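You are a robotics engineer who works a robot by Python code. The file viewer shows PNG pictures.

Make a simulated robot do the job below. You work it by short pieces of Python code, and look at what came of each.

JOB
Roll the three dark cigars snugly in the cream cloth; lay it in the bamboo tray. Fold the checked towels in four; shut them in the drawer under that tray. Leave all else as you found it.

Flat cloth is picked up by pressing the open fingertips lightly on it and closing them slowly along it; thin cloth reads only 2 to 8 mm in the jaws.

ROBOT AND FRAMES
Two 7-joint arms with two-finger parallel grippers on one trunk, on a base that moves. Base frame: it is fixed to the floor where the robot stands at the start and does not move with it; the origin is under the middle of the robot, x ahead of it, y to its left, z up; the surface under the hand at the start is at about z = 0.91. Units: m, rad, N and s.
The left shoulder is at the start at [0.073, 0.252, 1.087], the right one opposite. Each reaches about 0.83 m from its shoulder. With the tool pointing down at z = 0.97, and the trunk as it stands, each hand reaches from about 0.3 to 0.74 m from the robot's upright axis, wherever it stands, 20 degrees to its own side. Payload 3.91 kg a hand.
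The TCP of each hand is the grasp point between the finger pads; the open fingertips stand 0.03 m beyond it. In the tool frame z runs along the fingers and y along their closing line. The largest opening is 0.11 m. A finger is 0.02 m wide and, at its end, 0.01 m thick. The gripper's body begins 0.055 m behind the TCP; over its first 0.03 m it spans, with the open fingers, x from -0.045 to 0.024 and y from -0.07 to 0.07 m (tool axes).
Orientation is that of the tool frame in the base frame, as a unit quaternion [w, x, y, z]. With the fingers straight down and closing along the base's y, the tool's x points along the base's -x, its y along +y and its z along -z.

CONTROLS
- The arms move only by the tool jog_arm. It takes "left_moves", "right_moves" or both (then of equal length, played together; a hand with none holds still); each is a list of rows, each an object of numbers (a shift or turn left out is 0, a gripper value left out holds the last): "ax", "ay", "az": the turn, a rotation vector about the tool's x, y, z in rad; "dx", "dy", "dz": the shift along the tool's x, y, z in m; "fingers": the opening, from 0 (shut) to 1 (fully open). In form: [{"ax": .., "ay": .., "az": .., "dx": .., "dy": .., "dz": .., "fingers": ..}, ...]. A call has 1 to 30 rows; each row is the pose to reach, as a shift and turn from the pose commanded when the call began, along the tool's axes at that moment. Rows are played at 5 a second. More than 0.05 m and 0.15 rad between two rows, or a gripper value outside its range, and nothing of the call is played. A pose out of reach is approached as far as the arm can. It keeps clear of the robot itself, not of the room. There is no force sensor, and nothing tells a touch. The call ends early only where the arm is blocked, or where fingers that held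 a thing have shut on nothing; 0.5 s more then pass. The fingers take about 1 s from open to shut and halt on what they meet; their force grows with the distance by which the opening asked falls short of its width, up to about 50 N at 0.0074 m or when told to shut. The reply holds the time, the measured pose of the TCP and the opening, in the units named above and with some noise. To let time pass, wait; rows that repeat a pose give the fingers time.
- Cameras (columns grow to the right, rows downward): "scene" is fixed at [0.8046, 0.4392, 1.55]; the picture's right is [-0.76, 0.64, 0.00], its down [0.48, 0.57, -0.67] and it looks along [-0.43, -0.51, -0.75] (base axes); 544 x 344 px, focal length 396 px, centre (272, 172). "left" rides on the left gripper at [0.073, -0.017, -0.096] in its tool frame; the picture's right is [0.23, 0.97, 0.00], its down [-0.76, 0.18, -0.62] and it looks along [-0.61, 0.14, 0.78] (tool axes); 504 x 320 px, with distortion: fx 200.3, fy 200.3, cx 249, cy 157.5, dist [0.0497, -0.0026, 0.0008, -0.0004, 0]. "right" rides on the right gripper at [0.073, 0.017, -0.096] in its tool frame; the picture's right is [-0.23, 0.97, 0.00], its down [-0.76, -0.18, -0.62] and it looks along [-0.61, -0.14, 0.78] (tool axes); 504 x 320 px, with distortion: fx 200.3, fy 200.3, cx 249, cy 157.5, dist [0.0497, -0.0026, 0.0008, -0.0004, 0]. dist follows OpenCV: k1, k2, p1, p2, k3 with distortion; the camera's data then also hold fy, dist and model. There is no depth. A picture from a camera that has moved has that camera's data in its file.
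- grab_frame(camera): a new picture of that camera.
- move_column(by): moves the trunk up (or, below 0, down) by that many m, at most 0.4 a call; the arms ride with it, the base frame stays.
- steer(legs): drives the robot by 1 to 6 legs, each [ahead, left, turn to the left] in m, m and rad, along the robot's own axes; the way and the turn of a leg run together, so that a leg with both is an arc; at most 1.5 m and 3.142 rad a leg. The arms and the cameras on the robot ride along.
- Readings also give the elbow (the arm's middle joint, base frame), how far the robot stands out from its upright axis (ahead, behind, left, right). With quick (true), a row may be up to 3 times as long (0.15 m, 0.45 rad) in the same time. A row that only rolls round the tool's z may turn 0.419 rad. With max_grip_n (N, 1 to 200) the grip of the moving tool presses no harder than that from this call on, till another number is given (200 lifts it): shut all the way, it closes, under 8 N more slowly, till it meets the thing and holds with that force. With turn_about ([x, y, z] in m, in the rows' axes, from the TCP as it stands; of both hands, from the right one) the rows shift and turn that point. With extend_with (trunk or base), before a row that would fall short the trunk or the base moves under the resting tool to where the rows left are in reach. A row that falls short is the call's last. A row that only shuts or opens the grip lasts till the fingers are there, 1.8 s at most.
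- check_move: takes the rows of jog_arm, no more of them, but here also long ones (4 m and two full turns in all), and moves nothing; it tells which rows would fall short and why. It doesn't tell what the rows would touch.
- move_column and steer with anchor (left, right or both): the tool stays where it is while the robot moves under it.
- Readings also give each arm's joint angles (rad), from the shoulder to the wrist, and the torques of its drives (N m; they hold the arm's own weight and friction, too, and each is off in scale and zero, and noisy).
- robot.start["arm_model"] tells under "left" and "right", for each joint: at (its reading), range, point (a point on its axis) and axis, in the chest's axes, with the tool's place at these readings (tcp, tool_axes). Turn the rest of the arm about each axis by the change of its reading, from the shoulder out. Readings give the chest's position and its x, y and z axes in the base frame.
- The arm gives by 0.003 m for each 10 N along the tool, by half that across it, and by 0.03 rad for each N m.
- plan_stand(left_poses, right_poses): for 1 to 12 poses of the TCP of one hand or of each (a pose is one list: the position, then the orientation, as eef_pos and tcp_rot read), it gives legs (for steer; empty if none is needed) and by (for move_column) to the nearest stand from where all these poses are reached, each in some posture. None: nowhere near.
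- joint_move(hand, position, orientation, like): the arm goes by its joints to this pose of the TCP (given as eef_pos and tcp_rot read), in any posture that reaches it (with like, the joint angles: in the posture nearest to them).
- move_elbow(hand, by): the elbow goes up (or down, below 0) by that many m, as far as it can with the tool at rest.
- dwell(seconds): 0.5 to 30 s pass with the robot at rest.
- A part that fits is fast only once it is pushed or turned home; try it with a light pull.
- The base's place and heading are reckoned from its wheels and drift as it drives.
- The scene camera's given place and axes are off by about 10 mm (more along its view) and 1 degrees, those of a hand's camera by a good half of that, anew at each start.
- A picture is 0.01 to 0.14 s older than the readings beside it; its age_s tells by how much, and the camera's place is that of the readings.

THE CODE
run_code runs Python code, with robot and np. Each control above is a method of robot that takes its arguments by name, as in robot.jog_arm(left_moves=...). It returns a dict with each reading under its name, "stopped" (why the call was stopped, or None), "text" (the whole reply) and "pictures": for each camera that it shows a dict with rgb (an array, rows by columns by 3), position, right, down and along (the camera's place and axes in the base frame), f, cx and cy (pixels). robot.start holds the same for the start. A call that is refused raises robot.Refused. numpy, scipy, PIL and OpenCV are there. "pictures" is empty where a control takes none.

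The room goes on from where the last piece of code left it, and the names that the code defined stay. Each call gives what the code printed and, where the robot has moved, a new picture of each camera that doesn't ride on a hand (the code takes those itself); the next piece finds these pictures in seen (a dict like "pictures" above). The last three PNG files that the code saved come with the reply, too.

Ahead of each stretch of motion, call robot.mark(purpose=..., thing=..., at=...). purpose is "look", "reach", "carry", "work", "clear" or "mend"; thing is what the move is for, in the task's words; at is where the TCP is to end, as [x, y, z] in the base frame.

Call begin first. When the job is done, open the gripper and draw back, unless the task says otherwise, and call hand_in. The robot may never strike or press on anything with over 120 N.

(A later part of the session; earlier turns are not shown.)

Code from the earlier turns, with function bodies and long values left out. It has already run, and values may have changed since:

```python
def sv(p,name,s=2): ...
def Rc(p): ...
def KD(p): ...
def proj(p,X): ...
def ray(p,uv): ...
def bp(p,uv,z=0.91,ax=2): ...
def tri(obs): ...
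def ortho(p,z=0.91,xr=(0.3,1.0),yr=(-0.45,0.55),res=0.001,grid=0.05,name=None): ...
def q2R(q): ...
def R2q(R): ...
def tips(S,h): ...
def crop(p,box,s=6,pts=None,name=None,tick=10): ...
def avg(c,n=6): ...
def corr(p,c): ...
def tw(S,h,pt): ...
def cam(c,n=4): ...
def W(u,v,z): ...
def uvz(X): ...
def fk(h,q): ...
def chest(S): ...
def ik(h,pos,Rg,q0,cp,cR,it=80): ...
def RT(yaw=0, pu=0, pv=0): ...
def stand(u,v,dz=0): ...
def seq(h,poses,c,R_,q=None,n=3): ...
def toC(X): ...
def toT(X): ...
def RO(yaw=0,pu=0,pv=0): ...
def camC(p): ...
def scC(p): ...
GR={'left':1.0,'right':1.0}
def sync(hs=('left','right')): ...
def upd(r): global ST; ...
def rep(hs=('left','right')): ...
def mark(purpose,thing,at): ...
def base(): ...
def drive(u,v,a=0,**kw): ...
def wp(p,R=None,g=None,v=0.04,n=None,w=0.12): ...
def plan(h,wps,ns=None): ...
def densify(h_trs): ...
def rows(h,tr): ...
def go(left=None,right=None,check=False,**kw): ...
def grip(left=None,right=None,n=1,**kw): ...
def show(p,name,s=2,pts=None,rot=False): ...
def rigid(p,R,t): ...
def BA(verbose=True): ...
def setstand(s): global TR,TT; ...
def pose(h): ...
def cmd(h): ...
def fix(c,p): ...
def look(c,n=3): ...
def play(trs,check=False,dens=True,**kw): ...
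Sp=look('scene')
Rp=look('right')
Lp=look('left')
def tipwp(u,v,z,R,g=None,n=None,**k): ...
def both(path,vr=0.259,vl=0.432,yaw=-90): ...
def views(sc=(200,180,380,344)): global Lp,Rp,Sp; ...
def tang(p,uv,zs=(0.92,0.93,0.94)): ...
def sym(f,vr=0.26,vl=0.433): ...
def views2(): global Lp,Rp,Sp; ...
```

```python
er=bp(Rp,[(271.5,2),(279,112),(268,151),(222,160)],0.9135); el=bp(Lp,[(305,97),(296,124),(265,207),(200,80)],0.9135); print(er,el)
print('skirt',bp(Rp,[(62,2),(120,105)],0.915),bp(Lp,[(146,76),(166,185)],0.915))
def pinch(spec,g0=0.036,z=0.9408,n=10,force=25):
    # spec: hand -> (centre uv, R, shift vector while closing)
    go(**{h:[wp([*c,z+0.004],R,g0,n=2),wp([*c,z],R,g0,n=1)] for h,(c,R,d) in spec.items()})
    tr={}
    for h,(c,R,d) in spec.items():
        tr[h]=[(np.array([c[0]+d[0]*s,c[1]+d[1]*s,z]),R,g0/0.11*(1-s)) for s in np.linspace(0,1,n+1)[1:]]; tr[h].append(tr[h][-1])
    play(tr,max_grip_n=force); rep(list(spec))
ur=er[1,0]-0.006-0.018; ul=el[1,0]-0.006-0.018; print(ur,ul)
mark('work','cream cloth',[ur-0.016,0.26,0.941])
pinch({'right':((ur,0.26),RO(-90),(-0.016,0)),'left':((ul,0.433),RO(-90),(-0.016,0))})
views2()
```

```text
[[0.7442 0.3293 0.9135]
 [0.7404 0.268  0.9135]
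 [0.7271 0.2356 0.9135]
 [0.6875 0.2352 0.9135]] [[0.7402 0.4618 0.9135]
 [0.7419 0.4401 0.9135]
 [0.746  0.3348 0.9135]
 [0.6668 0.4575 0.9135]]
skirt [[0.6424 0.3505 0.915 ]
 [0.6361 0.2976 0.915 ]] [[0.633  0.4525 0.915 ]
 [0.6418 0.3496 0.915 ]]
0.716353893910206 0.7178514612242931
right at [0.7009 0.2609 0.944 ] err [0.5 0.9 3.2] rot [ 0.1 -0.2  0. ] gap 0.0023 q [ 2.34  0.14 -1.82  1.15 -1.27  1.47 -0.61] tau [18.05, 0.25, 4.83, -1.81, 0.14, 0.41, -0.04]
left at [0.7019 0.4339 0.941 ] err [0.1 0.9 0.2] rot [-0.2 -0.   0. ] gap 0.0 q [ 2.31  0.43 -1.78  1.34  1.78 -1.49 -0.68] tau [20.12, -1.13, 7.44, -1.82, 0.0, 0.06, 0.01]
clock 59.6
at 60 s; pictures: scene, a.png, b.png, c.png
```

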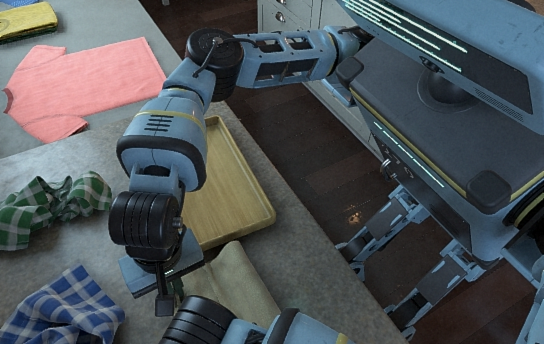

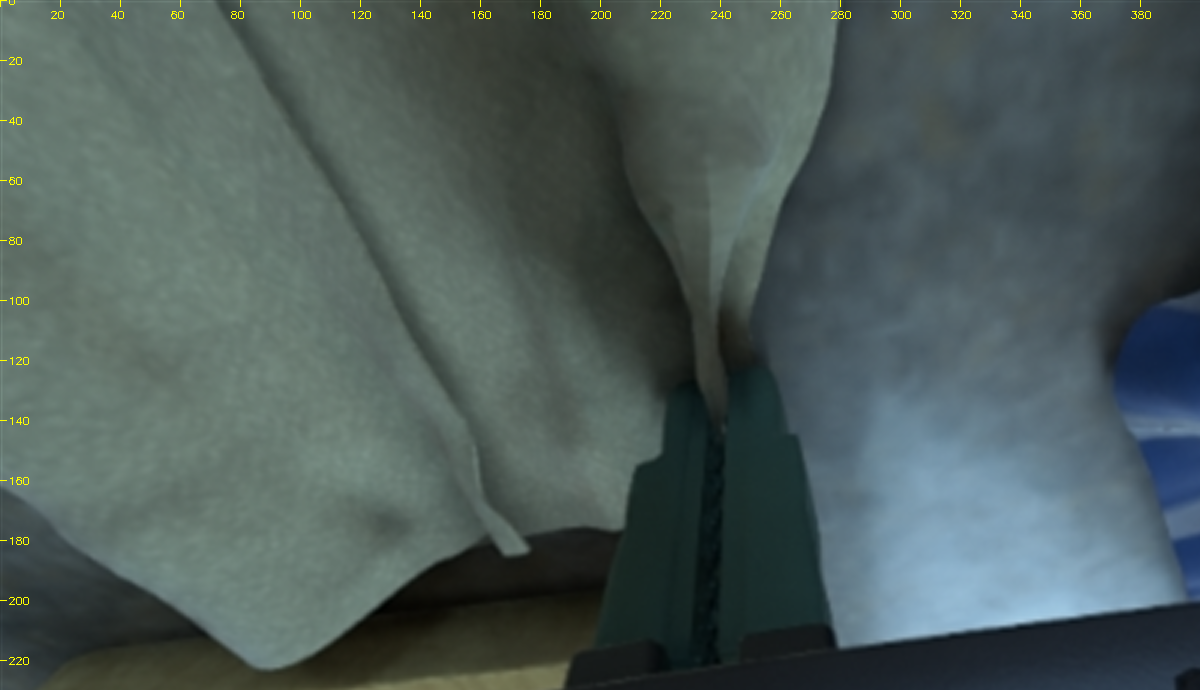

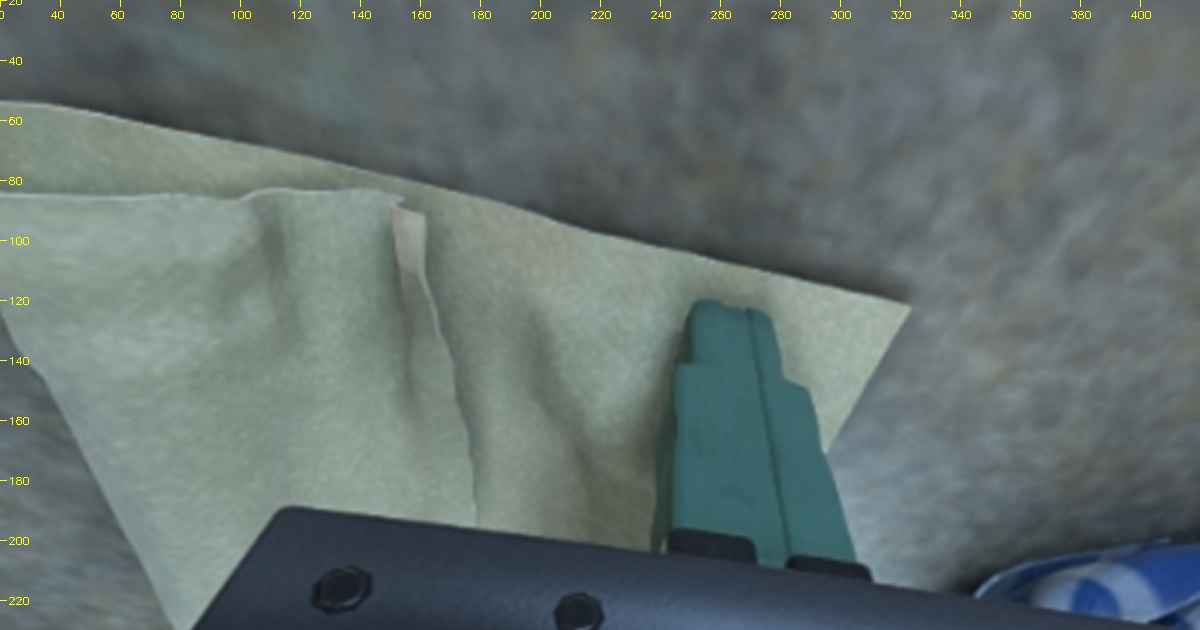

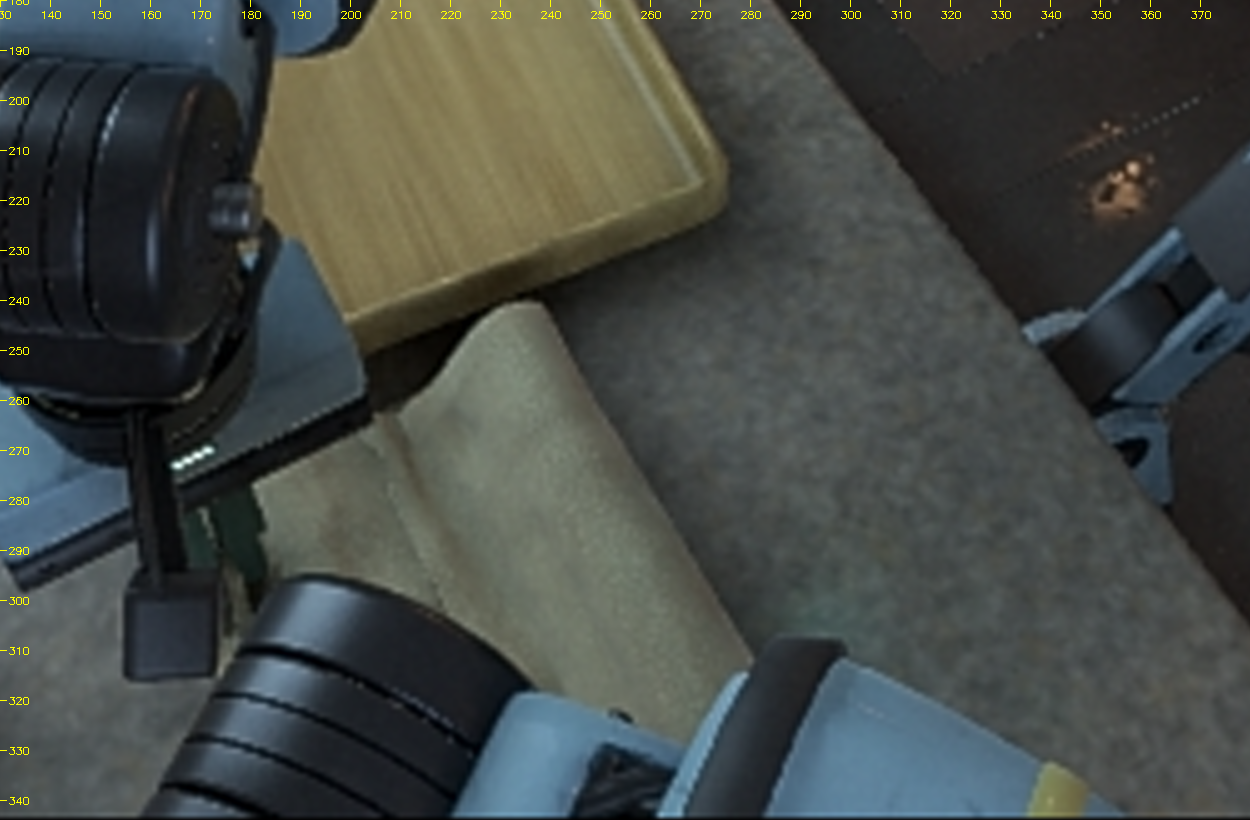

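```python
def touch(spec,z0,press=0.0015):
    # spec: hand -> (centre uv, R, opening). Press down until the arm gives; returns the command heights for a light press
    z={h:(z0[h] if isinstance(z0,dict) else z0) for h in spec}; todo=list(spec); out={}
    for k in range(6):
        go(**{h:[wp([*spec[h][0],z[h]],spec[h][1],spec[h][2],v=0.006)] for h in todo})
        for h in list(todo):
            e=pose(h)[0][2]-z[h]; print(h,'cmd %.4f give %.1f mm'%(z[h],e*1000))
            if e>0.0009: out[h]=z[h]+e-press; todo.remove(h)
            else: z[h]-=0.0025
        if not todo: break
    return out
def close(spec,zs,n=10,force=25):
    # spec: hand -> shift (du,dv) while closing
    tr={}
    for h,d in spec.items():
        p,R=cmd(h); g0=GR[h]
        tr[h]=[(np.array([p[0]+d[0]*s,p[1]+d[1]*s,zs[h]]),R,g0*(1-s)) for s in np.linspace(0,1,n+1)[1:]]; tr[h].append(tr[h][-1])
    play(tr,max_grip_n=force); rep(list(spec))
mark('mend','cream cloth',[ul-0.016,0.433,0.938])
go(left=[wp([0.705,0.433,0.947],None,0.01,n=1),wp([ul,0.433,0.946],None,0.036,n=3)],right=[wp([cmd('right')[0][0],0.26,0.9432],n=1),wp([cmd('right')[0][0],0.26,0.9432],n=3)])
zs=touch({'left':((ul,0.433),RO(-90),0.036)},0.937)
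close({'left':(-0.016,0)},zs)
views2()
```

```text
left cmd 0.9370 give 2.9 mm
left at [0.7022 0.4336 0.9404] err [0.3 0.6 2. ] rot [ 0.  -0.3  0. ] gap 0.0026 q [ 2.32  0.43 -1.79  1.35  1.78 -1.48 -0.67] tau [18.16, -0.99, 6.42, -1.26, 0.02, -0.06, -0.01]
clock 64.3
at 64 s; pictures: scene, a.png, b.png, c.png
```

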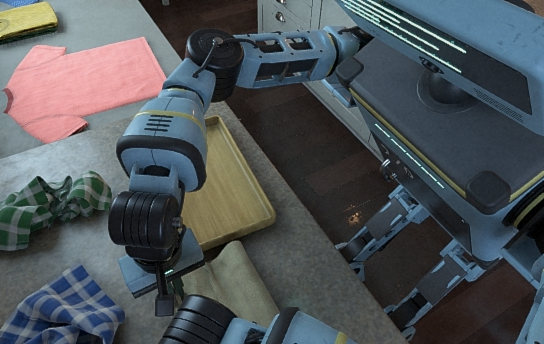

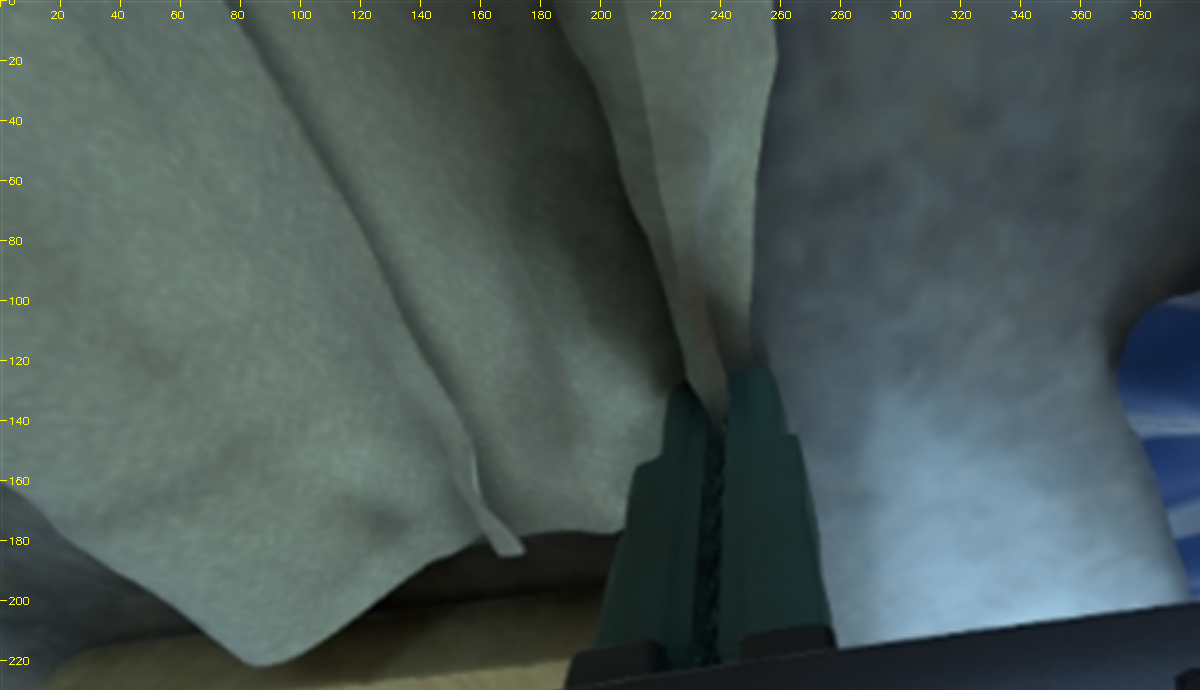

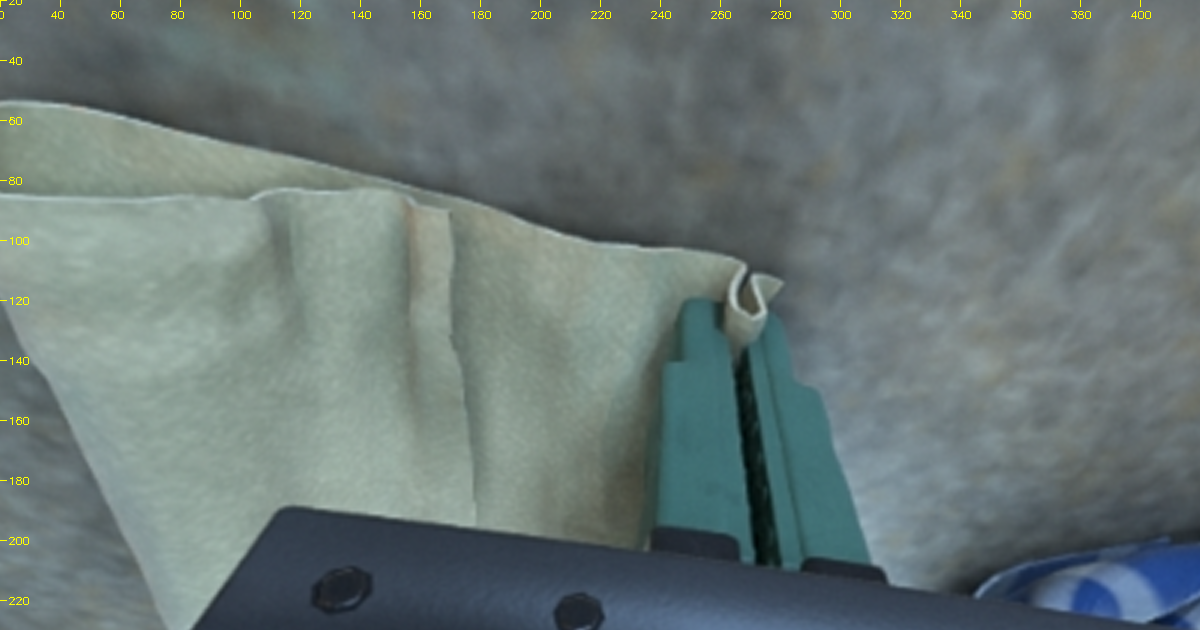

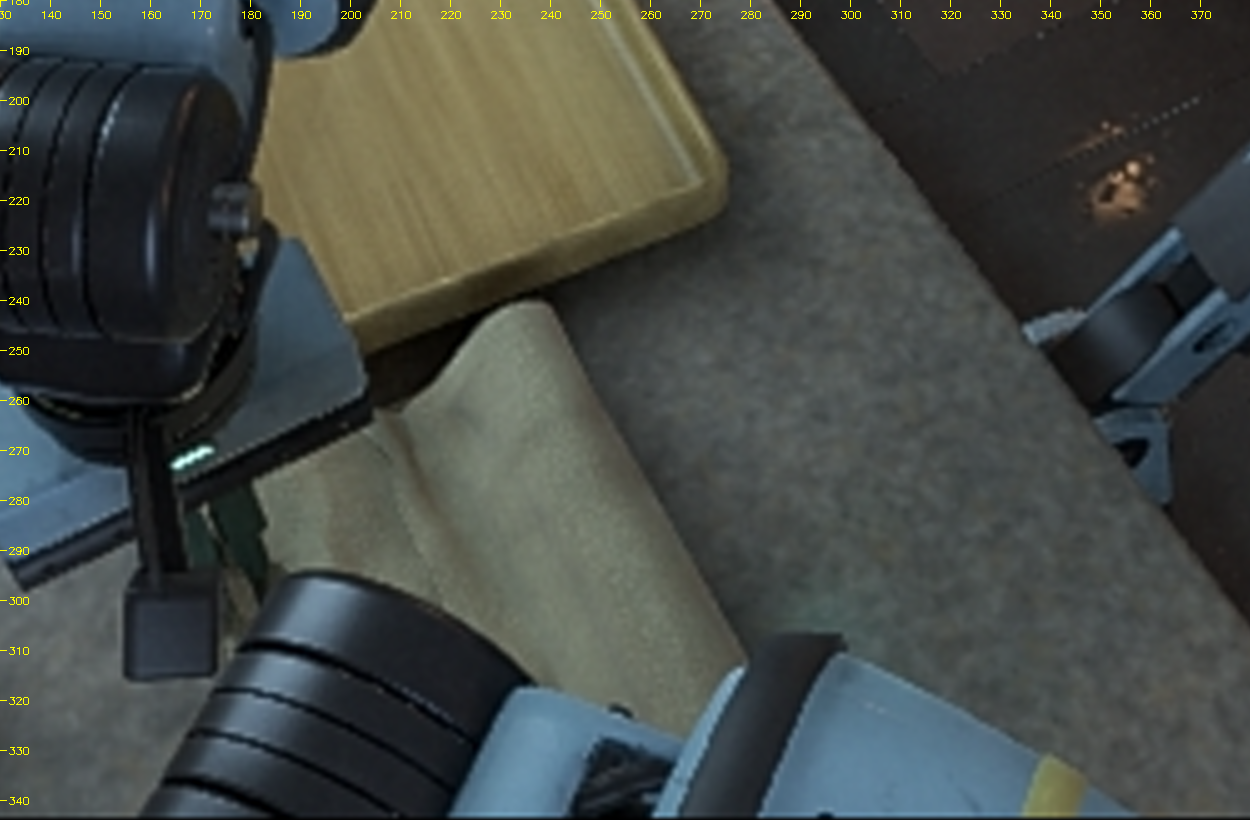

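```python
mark('work','cream cloth',[0.61,0.26,1.043])
go(**both([(0.698,0.935,0,2),(0.684,0.965,0,2),(0.648,1.0,0,3),(0.608,1.013,0,4)],0.26,0.433)); rep()
views()
```

```text
left at [0.6083 0.4337 1.0424] err [ 0.3  0.7 -0.6] rot [0.1 0.2 0. ] gap 0.0026 q [ 2.53  0.56 -1.71  1.7   1.94 -1.62 -0.45] tau [17.18, -1.6, 7.9, -2.35, -0.05, 0.02, 0.03]
right at [0.608  0.2605 1.0426] err [-0.   0.5 -0.4] rot [ 0.  -0.2  0. ] gap 0.0023 q [ 2.55  0.28 -1.72  1.52 -1.15  1.57 -0.36] tau [17.11, 1.76, 7.49, -3.32, 0.0, 0.22, -0.08]
clock 67.1
at 67 s; pictures: scene, a.png, b.png, c.png
```

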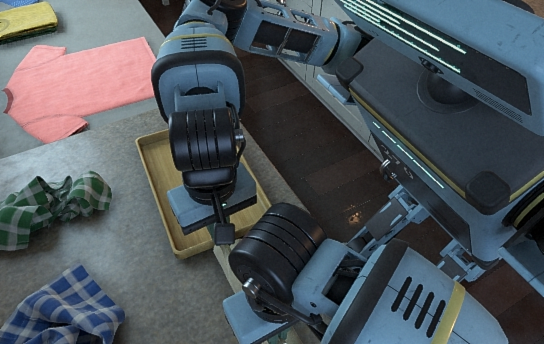

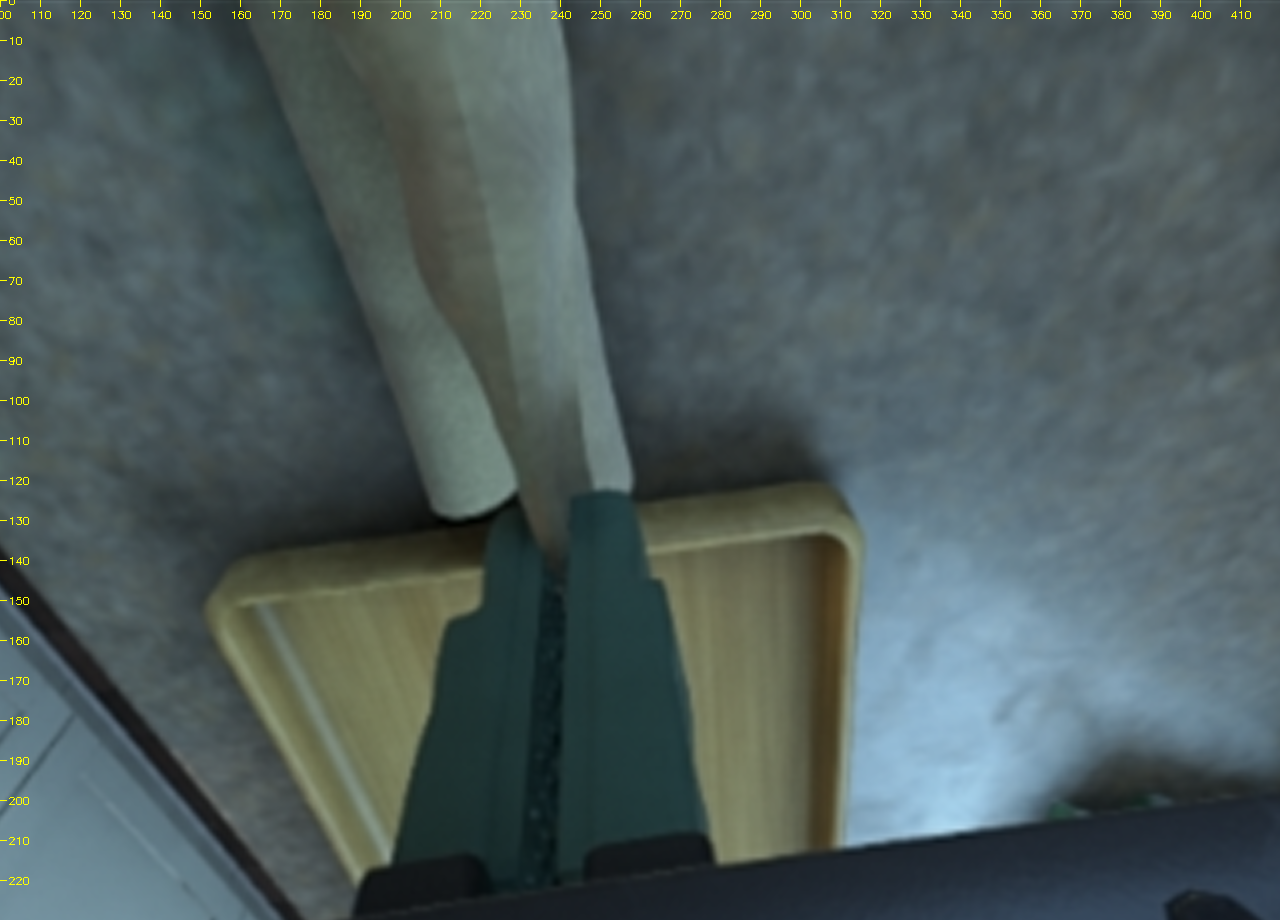

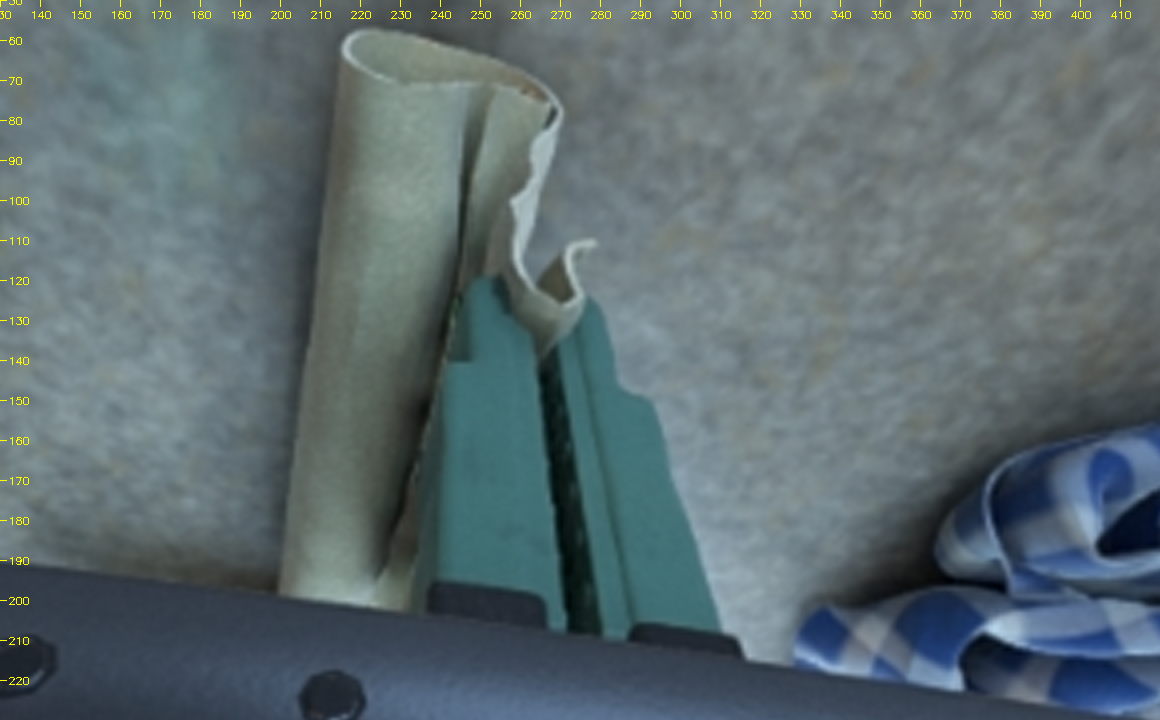

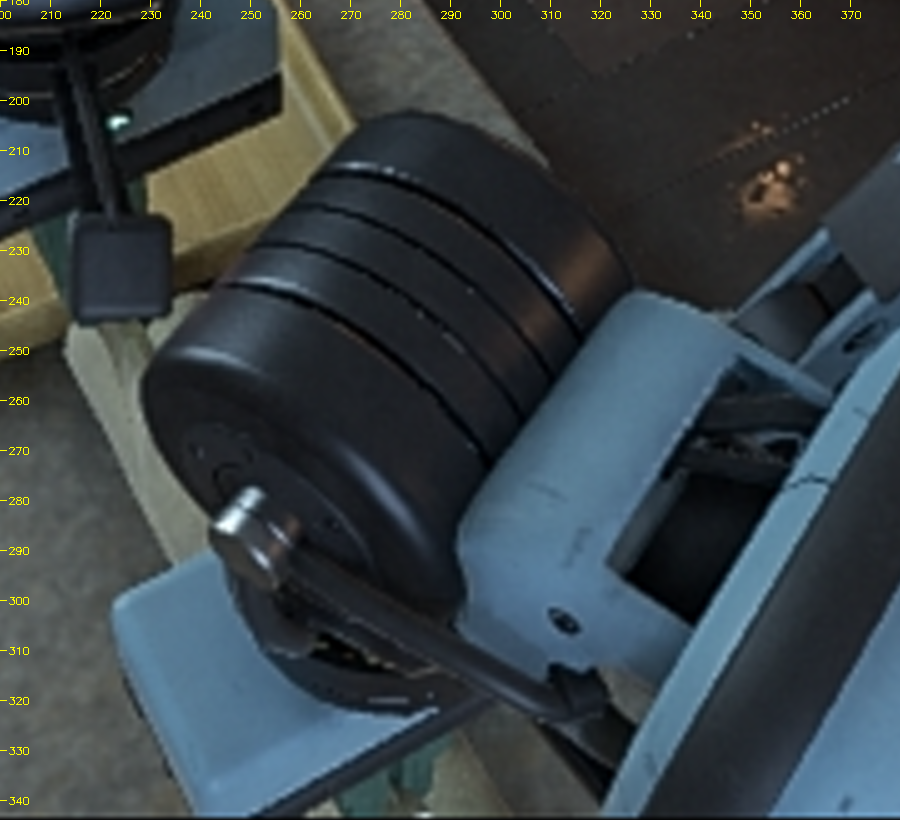

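```python
print(bp(Lp,[(216,62),(221,58),(228,70),(240,71),(249,71),(265,76),(270,78)],0.459,1))
mark('work','cream cloth',[0.58,0.26,1.07])
go(**both([(0.596,1.027,0,3),(0.582,1.040,0,3)],0.26,0.433)); rep()
def views3():
    global Rp,Lp,Sp
    Rp=look('right'); Lp=look('left'); Sp=look('scene')
    crop(Rp,(130,0,330,200),5,None,'a.png'); crop(Lp,(170,30,330,210),6,None,'b.png'); crop(Sp,(180,200,360,344),5,None,'c.png')
views3()
```

```text
[[0.5654 0.459  0.9545]
 [0.5679 0.459  0.9382]
 [0.5767 0.459  0.9685]
 [0.5863 0.459  0.9635]
 [0.5939 0.459  0.9574]
 [0.6078 0.459  0.961 ]
 [0.612  0.459  0.9633]]
left at [0.5819 0.4336 1.0705] err [-0.1  0.6  0.5] rot [0.1 0.1 0. ] gap 0.0026 q [ 2.58  0.59 -1.66  1.76  1.99 -1.66 -0.39] tau [15.84, -1.23, 7.39, -2.9, 0.03, 0.01, -0.05]
right at [0.5815 0.2602 1.07  ] err [-0.5  0.2  0. ] rot [ 0.  -0.2  0. ] gap 0.0023 q [ 2.6   0.3  -1.68  1.59 -1.1   1.6  -0.3 ] tau [17.41, 2.24, 6.89, -2.71, 0.03, 0.27, 0.02]
clock 68.7
at 69 s; pictures: scene, a.png, b.png, c.png
```

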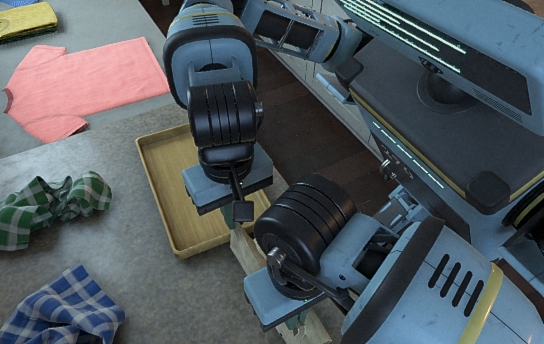

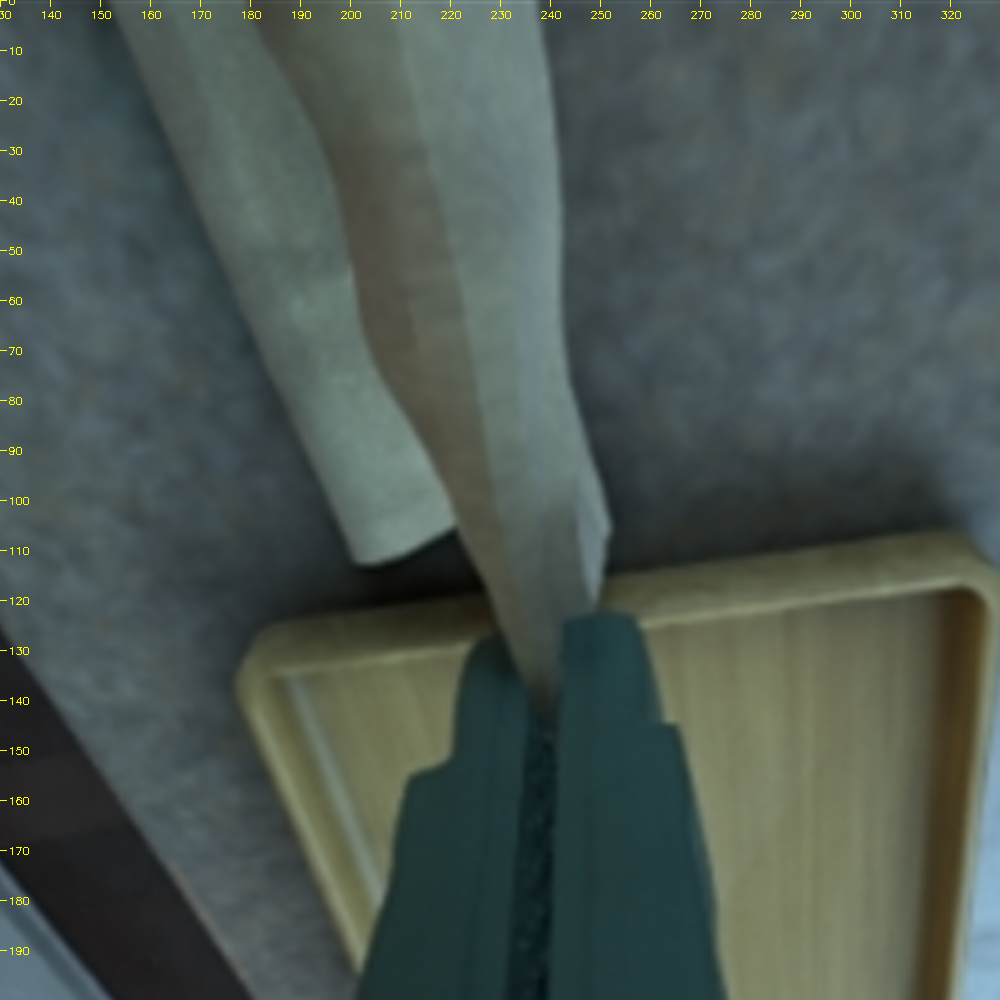

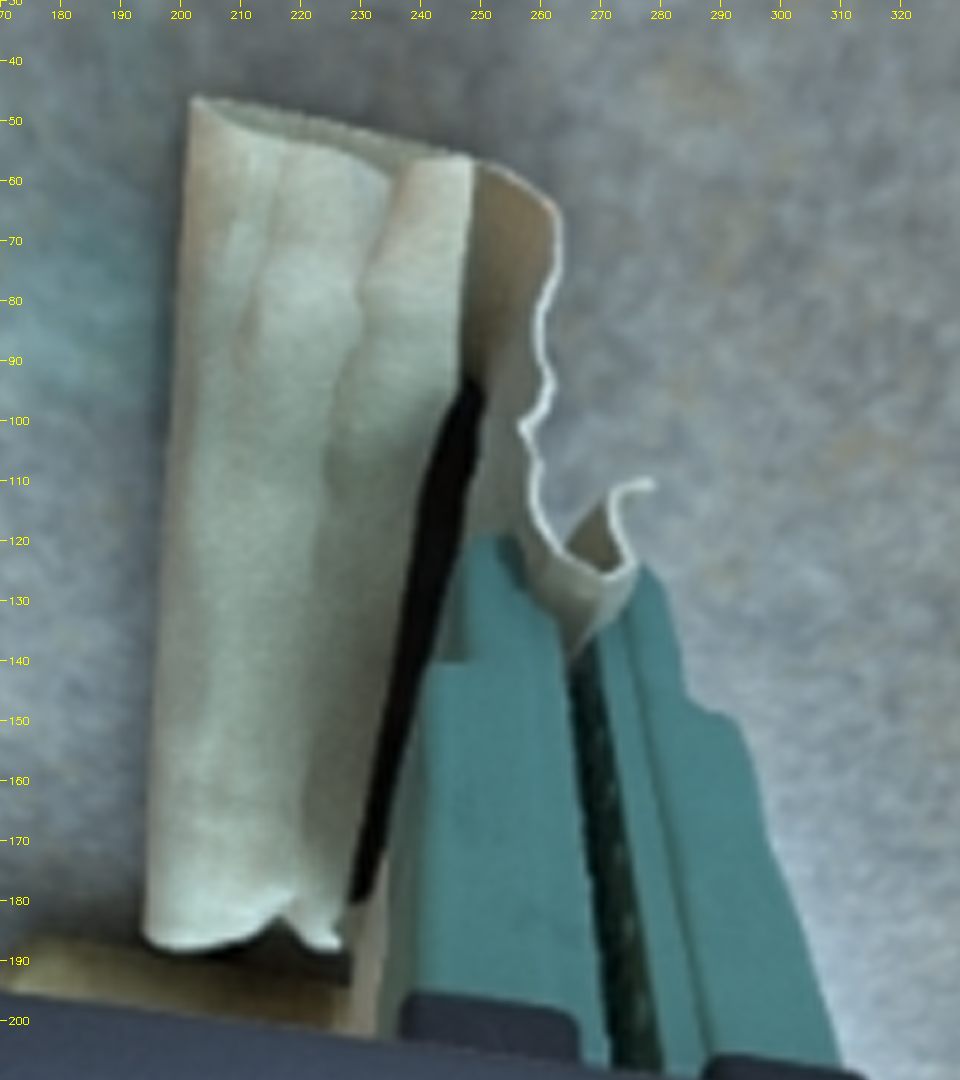

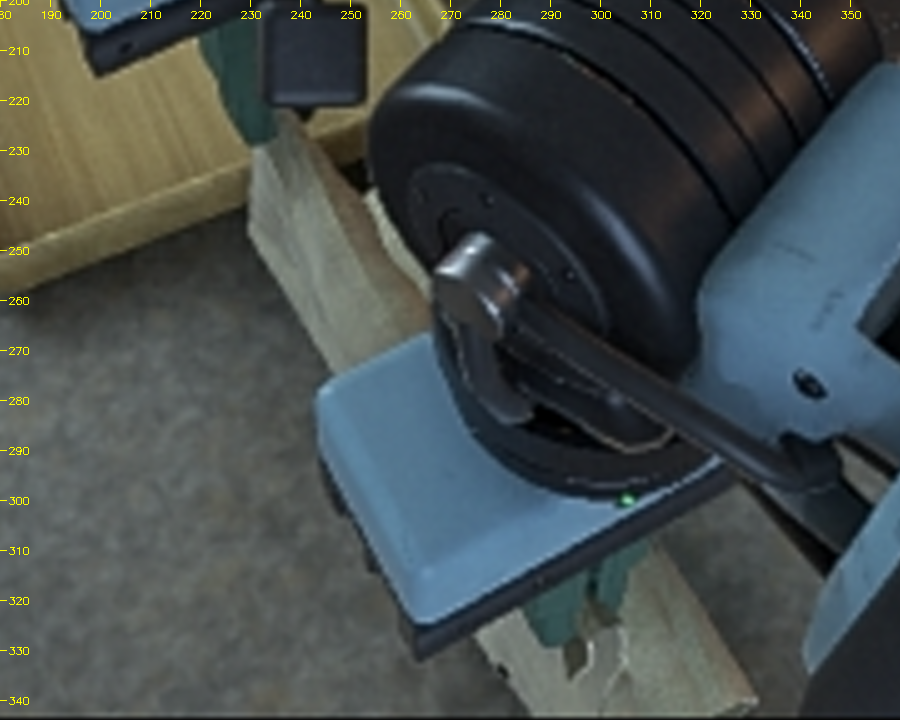

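```python
for z in(0.92,0.93,0.94):
    print(z,'L',bp(Lp,[(202,46),(199,110),(195,185),(213,80),(229,82),(223,130),(248,57),(240,115),(232,160),(249,110),(237,160),(249,93),(230,180)],z)[:,:2].round(3).tolist())
    print(z,'R',bp(Rp,[(152,2),(180,62),(201,111)],z)[:,:2].round(3).tolist())
print(tri([(Lp,(202,46)),(Sp,(331.5,341))]))
```

```text
0.92 L [[0.518, 0.455], [0.519, 0.38], [0.521, 0.235], [0.533, 0.422], [0.551, 0.424], [0.554, 0.357], [0.568, 0.455], [0.573, 0.385], [0.575, 0.305], [0.583, 0.394], [0.583, 0.307], [0.578, 0.416], [0.579, 0.261]]
0.92 R [[0.515, 0.347], [0.518, 0.296], [0.519, 0.237]]
0.93 L [[0.519, 0.457], [0.52, 0.385], [0.523, 0.246], [0.534, 0.426], [0.552, 0.427], [0.554, 0.363], [0.567, 0.458], [0.572, 0.39], [0.574, 0.313], [0.582, 0.399], [0.582, 0.315], [0.577, 0.42], [0.578, 0.271]]
0.93 R [[0.519, 0.347], [0.521, 0.297], [0.522, 0.241]]
0.94 L [[0.521, 0.459], [0.522, 0.39], [0.524, 0.258], [0.535, 0.429], [0.552, 0.431], [0.554, 0.369], [0.567, 0.46], [0.571, 0.395], [0.574, 0.322], [0.581, 0.403], [0.581, 0.323], [0.576, 0.424], [0.577, 0.281]]
0.94 R [[0.522, 0.346], [0.525, 0.299], [0.525, 0.245]]
(array([0.5168, 0.4538, 0.9151]), [0.0001, 0.0001])
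at 69 s; pictures: none, as the robot has not moved
```

```python
mark('mend','dark cigars',[0.552,0.346,0.975])
pth=[(0.64,1.02,0,3),(0.686,0.972,0,3),(0.70,0.935,0,2),(0.702,0.916,0,2)]
go(**both(pth,0.26,0.433))
go(right=[tipwp(0.706,0.26,0.918,RO(-90),0.022,n=2),tipwp(0.712,0.262,0.95,RO(-90),0.04,n=2),tipwp(0.60,0.285,0.965,RO(-90),0.075,n=4),tipwp(0.553,0.344,0.948,RO(-90),0.085,n=4)]); rep()
views2()
```

```text
left at [0.7018 0.4336 0.9461] err [-0.2  0.6  0.1] rot [0.2 0.  0. ] gap 0.0026 q [ 2.32  0.43 -1.78  1.34  1.78 -1.51 -0.68] tau [19.93, -0.73, 7.67, -1.37, -0.06, 0.08, 0.0]
right at [0.5532 0.3443 0.9779] err [ 0.2  0.3 -0.1] rot [-0.2 -0.1  0. ] gap 0.0853 q [ 2.48  0.09 -1.74  1.6  -1.21  1.44 -0.12] tau [17.44, 2.67, 7.43, -1.71, 0.03, 0.14, -0.04]
clock 74.3
at 74 s; pictures: scene, a.png, b.png, c.png
```

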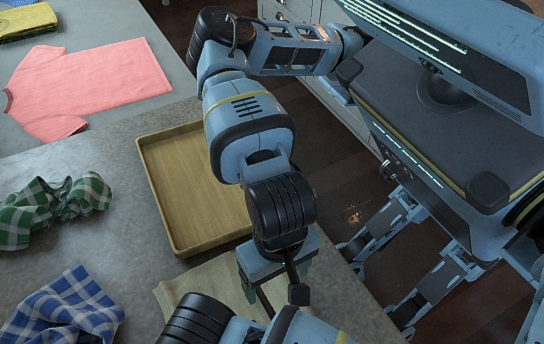

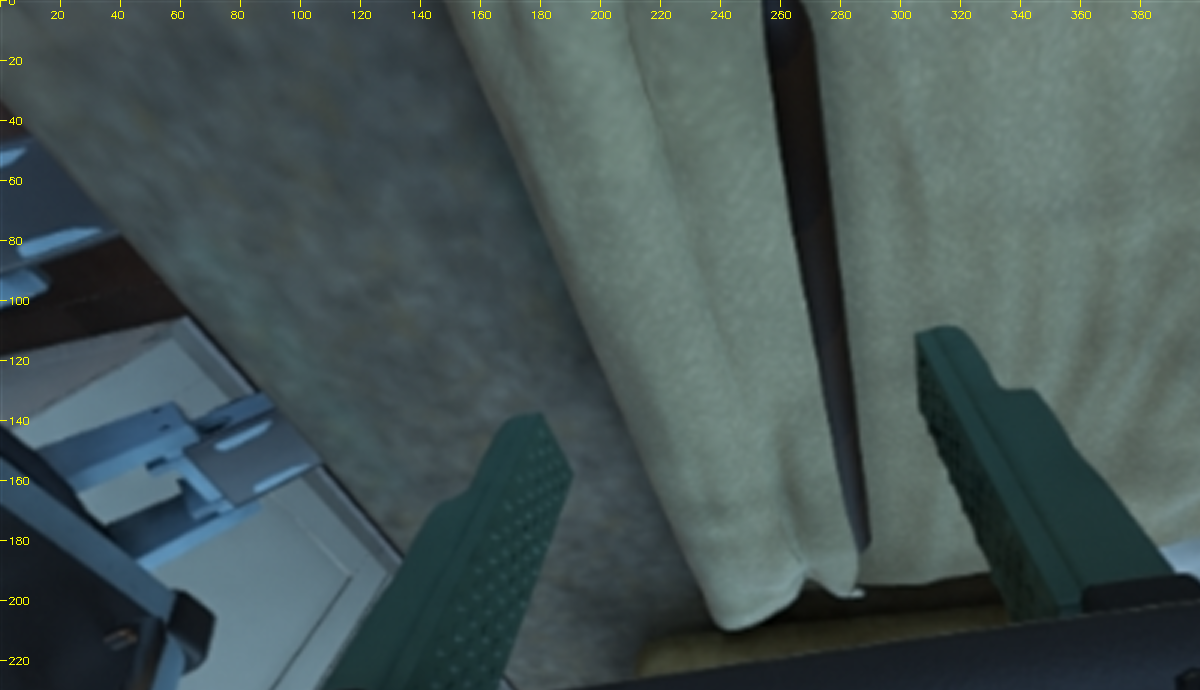

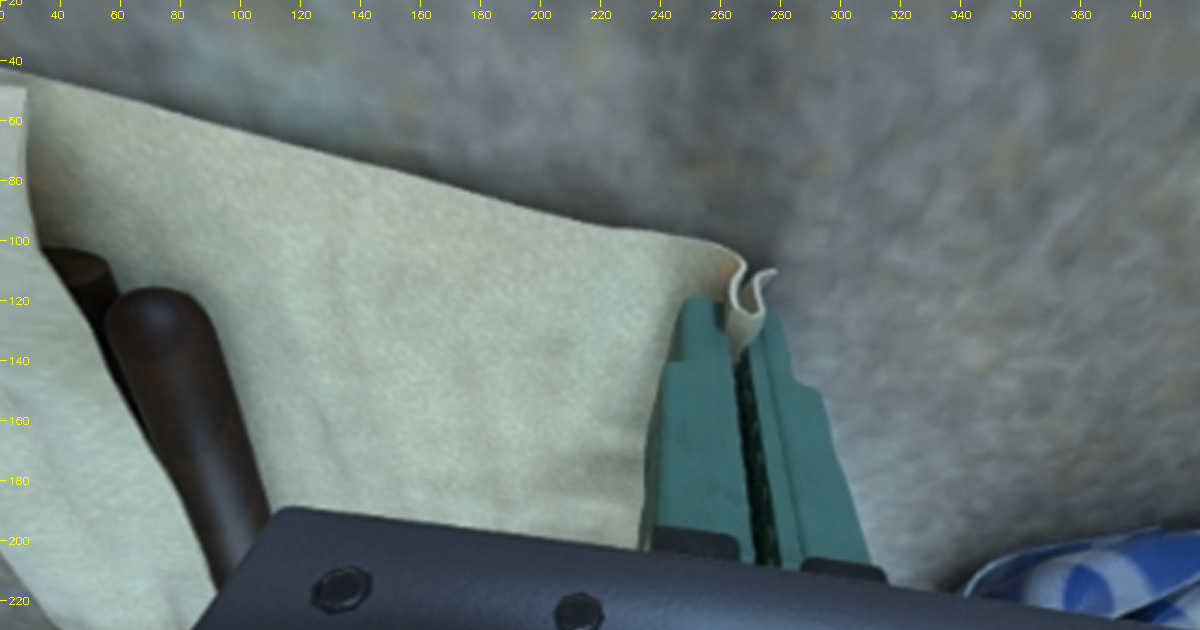

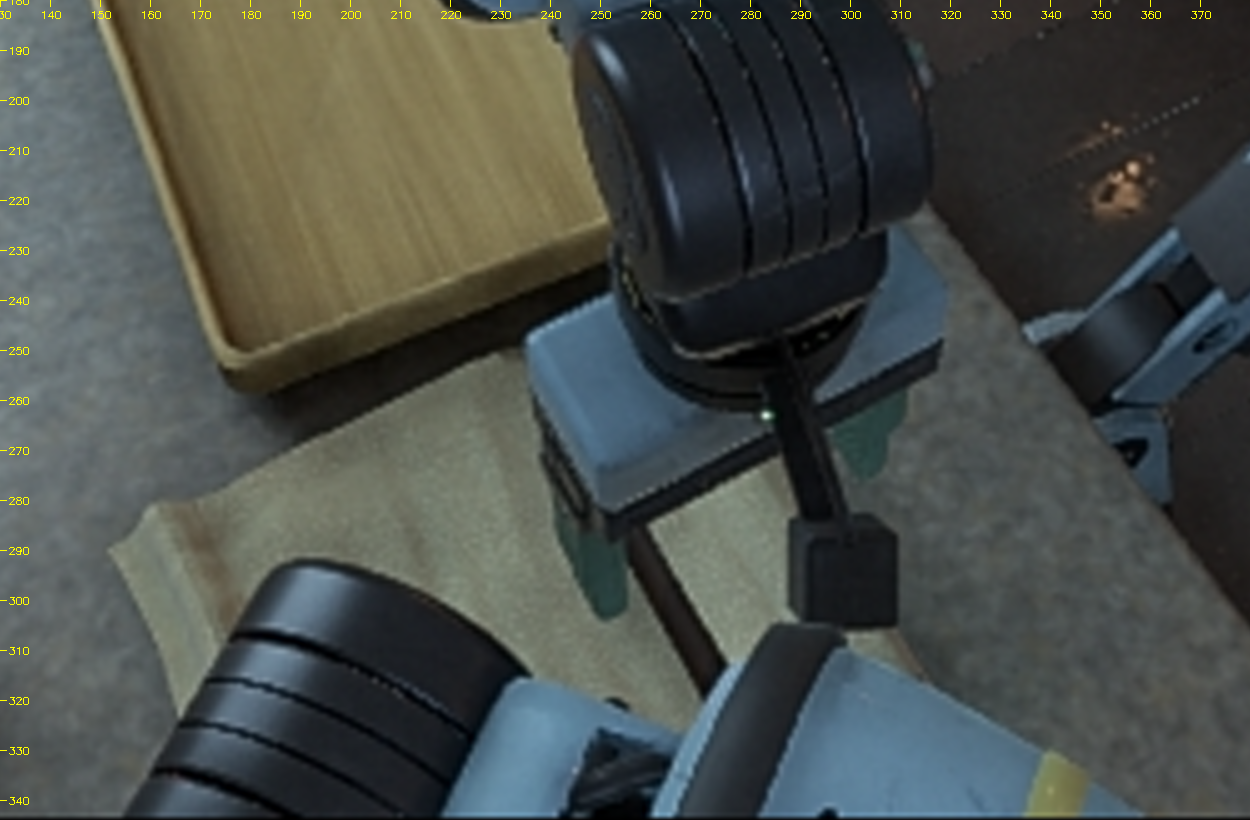

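```python
print('front',bp(Rp,[(272,25),(281,105),(289,175)],0.9215)[:,:2].tolist())
print('rear',bp(Rp,[(148,2),(195,112),(232,196)],0.923)[:,:2].tolist())
print('flap end',bp(Rp,[(254,2),(269,105),(285,180)],0.933)[:,:2].tolist())
print('L',bp(Lp,[(72,129),(45,109),(87,175),(99,200)],0.9215))
crop(Rp,(130,0,320,220),5,None,'a.png');
```

```text
front [[0.5838244279528142, 0.4012853488345033], [0.5830532014395458, 0.3496852930870775], [0.5816152678264249, 0.2739533837955107]]
rear [[0.5181884143564481, 0.42645228303051375], [0.5173975512746992, 0.35980925634369043], [0.5181815130690226, 0.25859596699357845]]
flap end [[0.5751590383335233, 0.41441396632513416], [0.5738960252155793, 0.35711414794810575], [0.5765045106640557, 0.27979098077821674]]
L [[0.5777 0.4127 0.9215]
 [0.5669 0.4246 0.9215]
 [0.576  0.3694 0.9215]
 [0.5782 0.3387 0.9215]]
at 74 s; pictures: a.png
```

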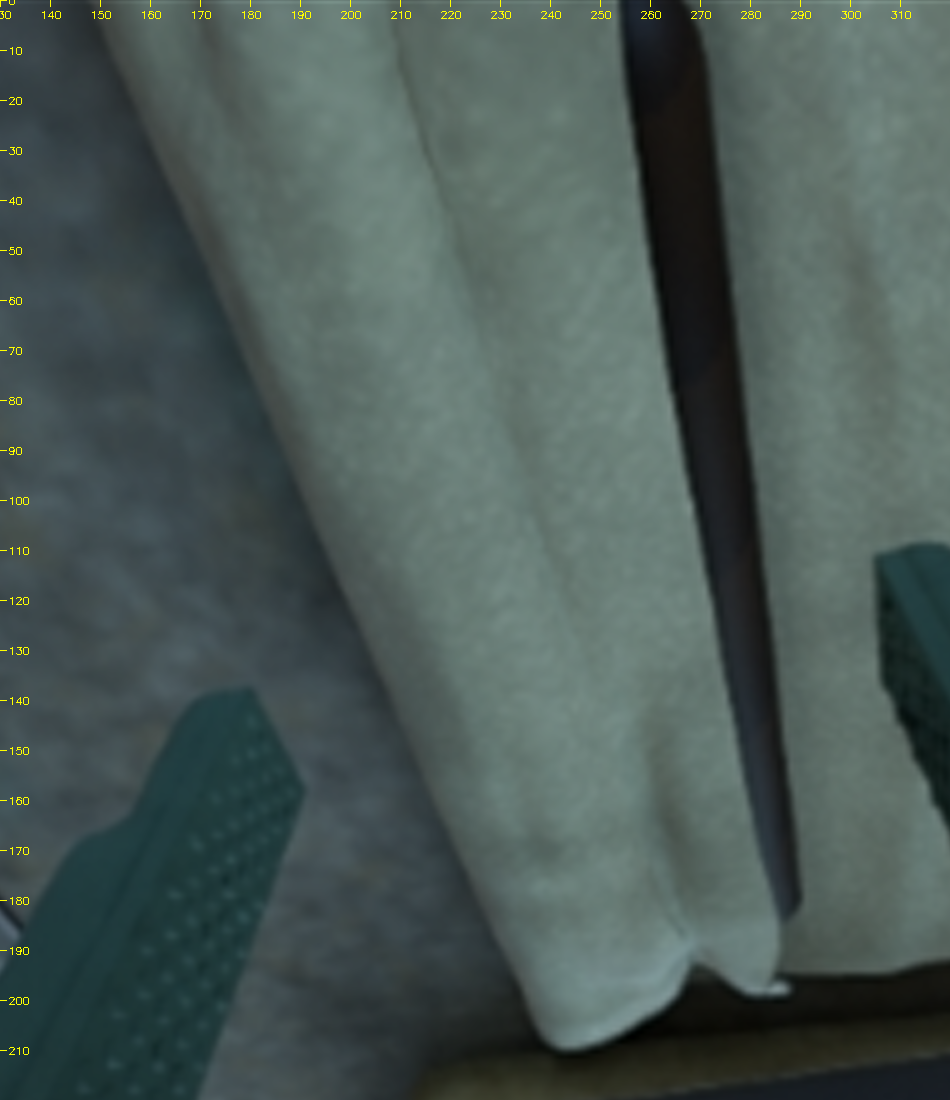

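```python
R9=RO(-90); v=0.345
mark('mend','dark cigars',[0.5375,v,0.9455])
go(right=[tipwp(0.5525,v,0.920,R9,0.075,n=3),tipwp(0.547,v,0.920,R9,0.056,n=4),tipwp(0.5445,v,0.918,R9,0.051,n=3),tipwp(0.5375,v,0.9155,R9,0.037,n=5)],max_grip_n=8); rep(['right'])
views2(); crop(Rp,(130,0,320,220),5,None,'a.png');
```

```text
right at [0.539  0.3452 0.9478] err [1.5 0.2 2.3] rot [ 0.1 -0.2  0. ] gap 0.0548 q [ 2.45  0.09 -1.78  1.67 -1.24  1.36 -0.06] tau [14.37, 1.75, 5.97, -1.05, 0.37, 0.27, 0.0]
clock 78.6
at 80 s; pictures: scene, b.png, c.png, a.png
```

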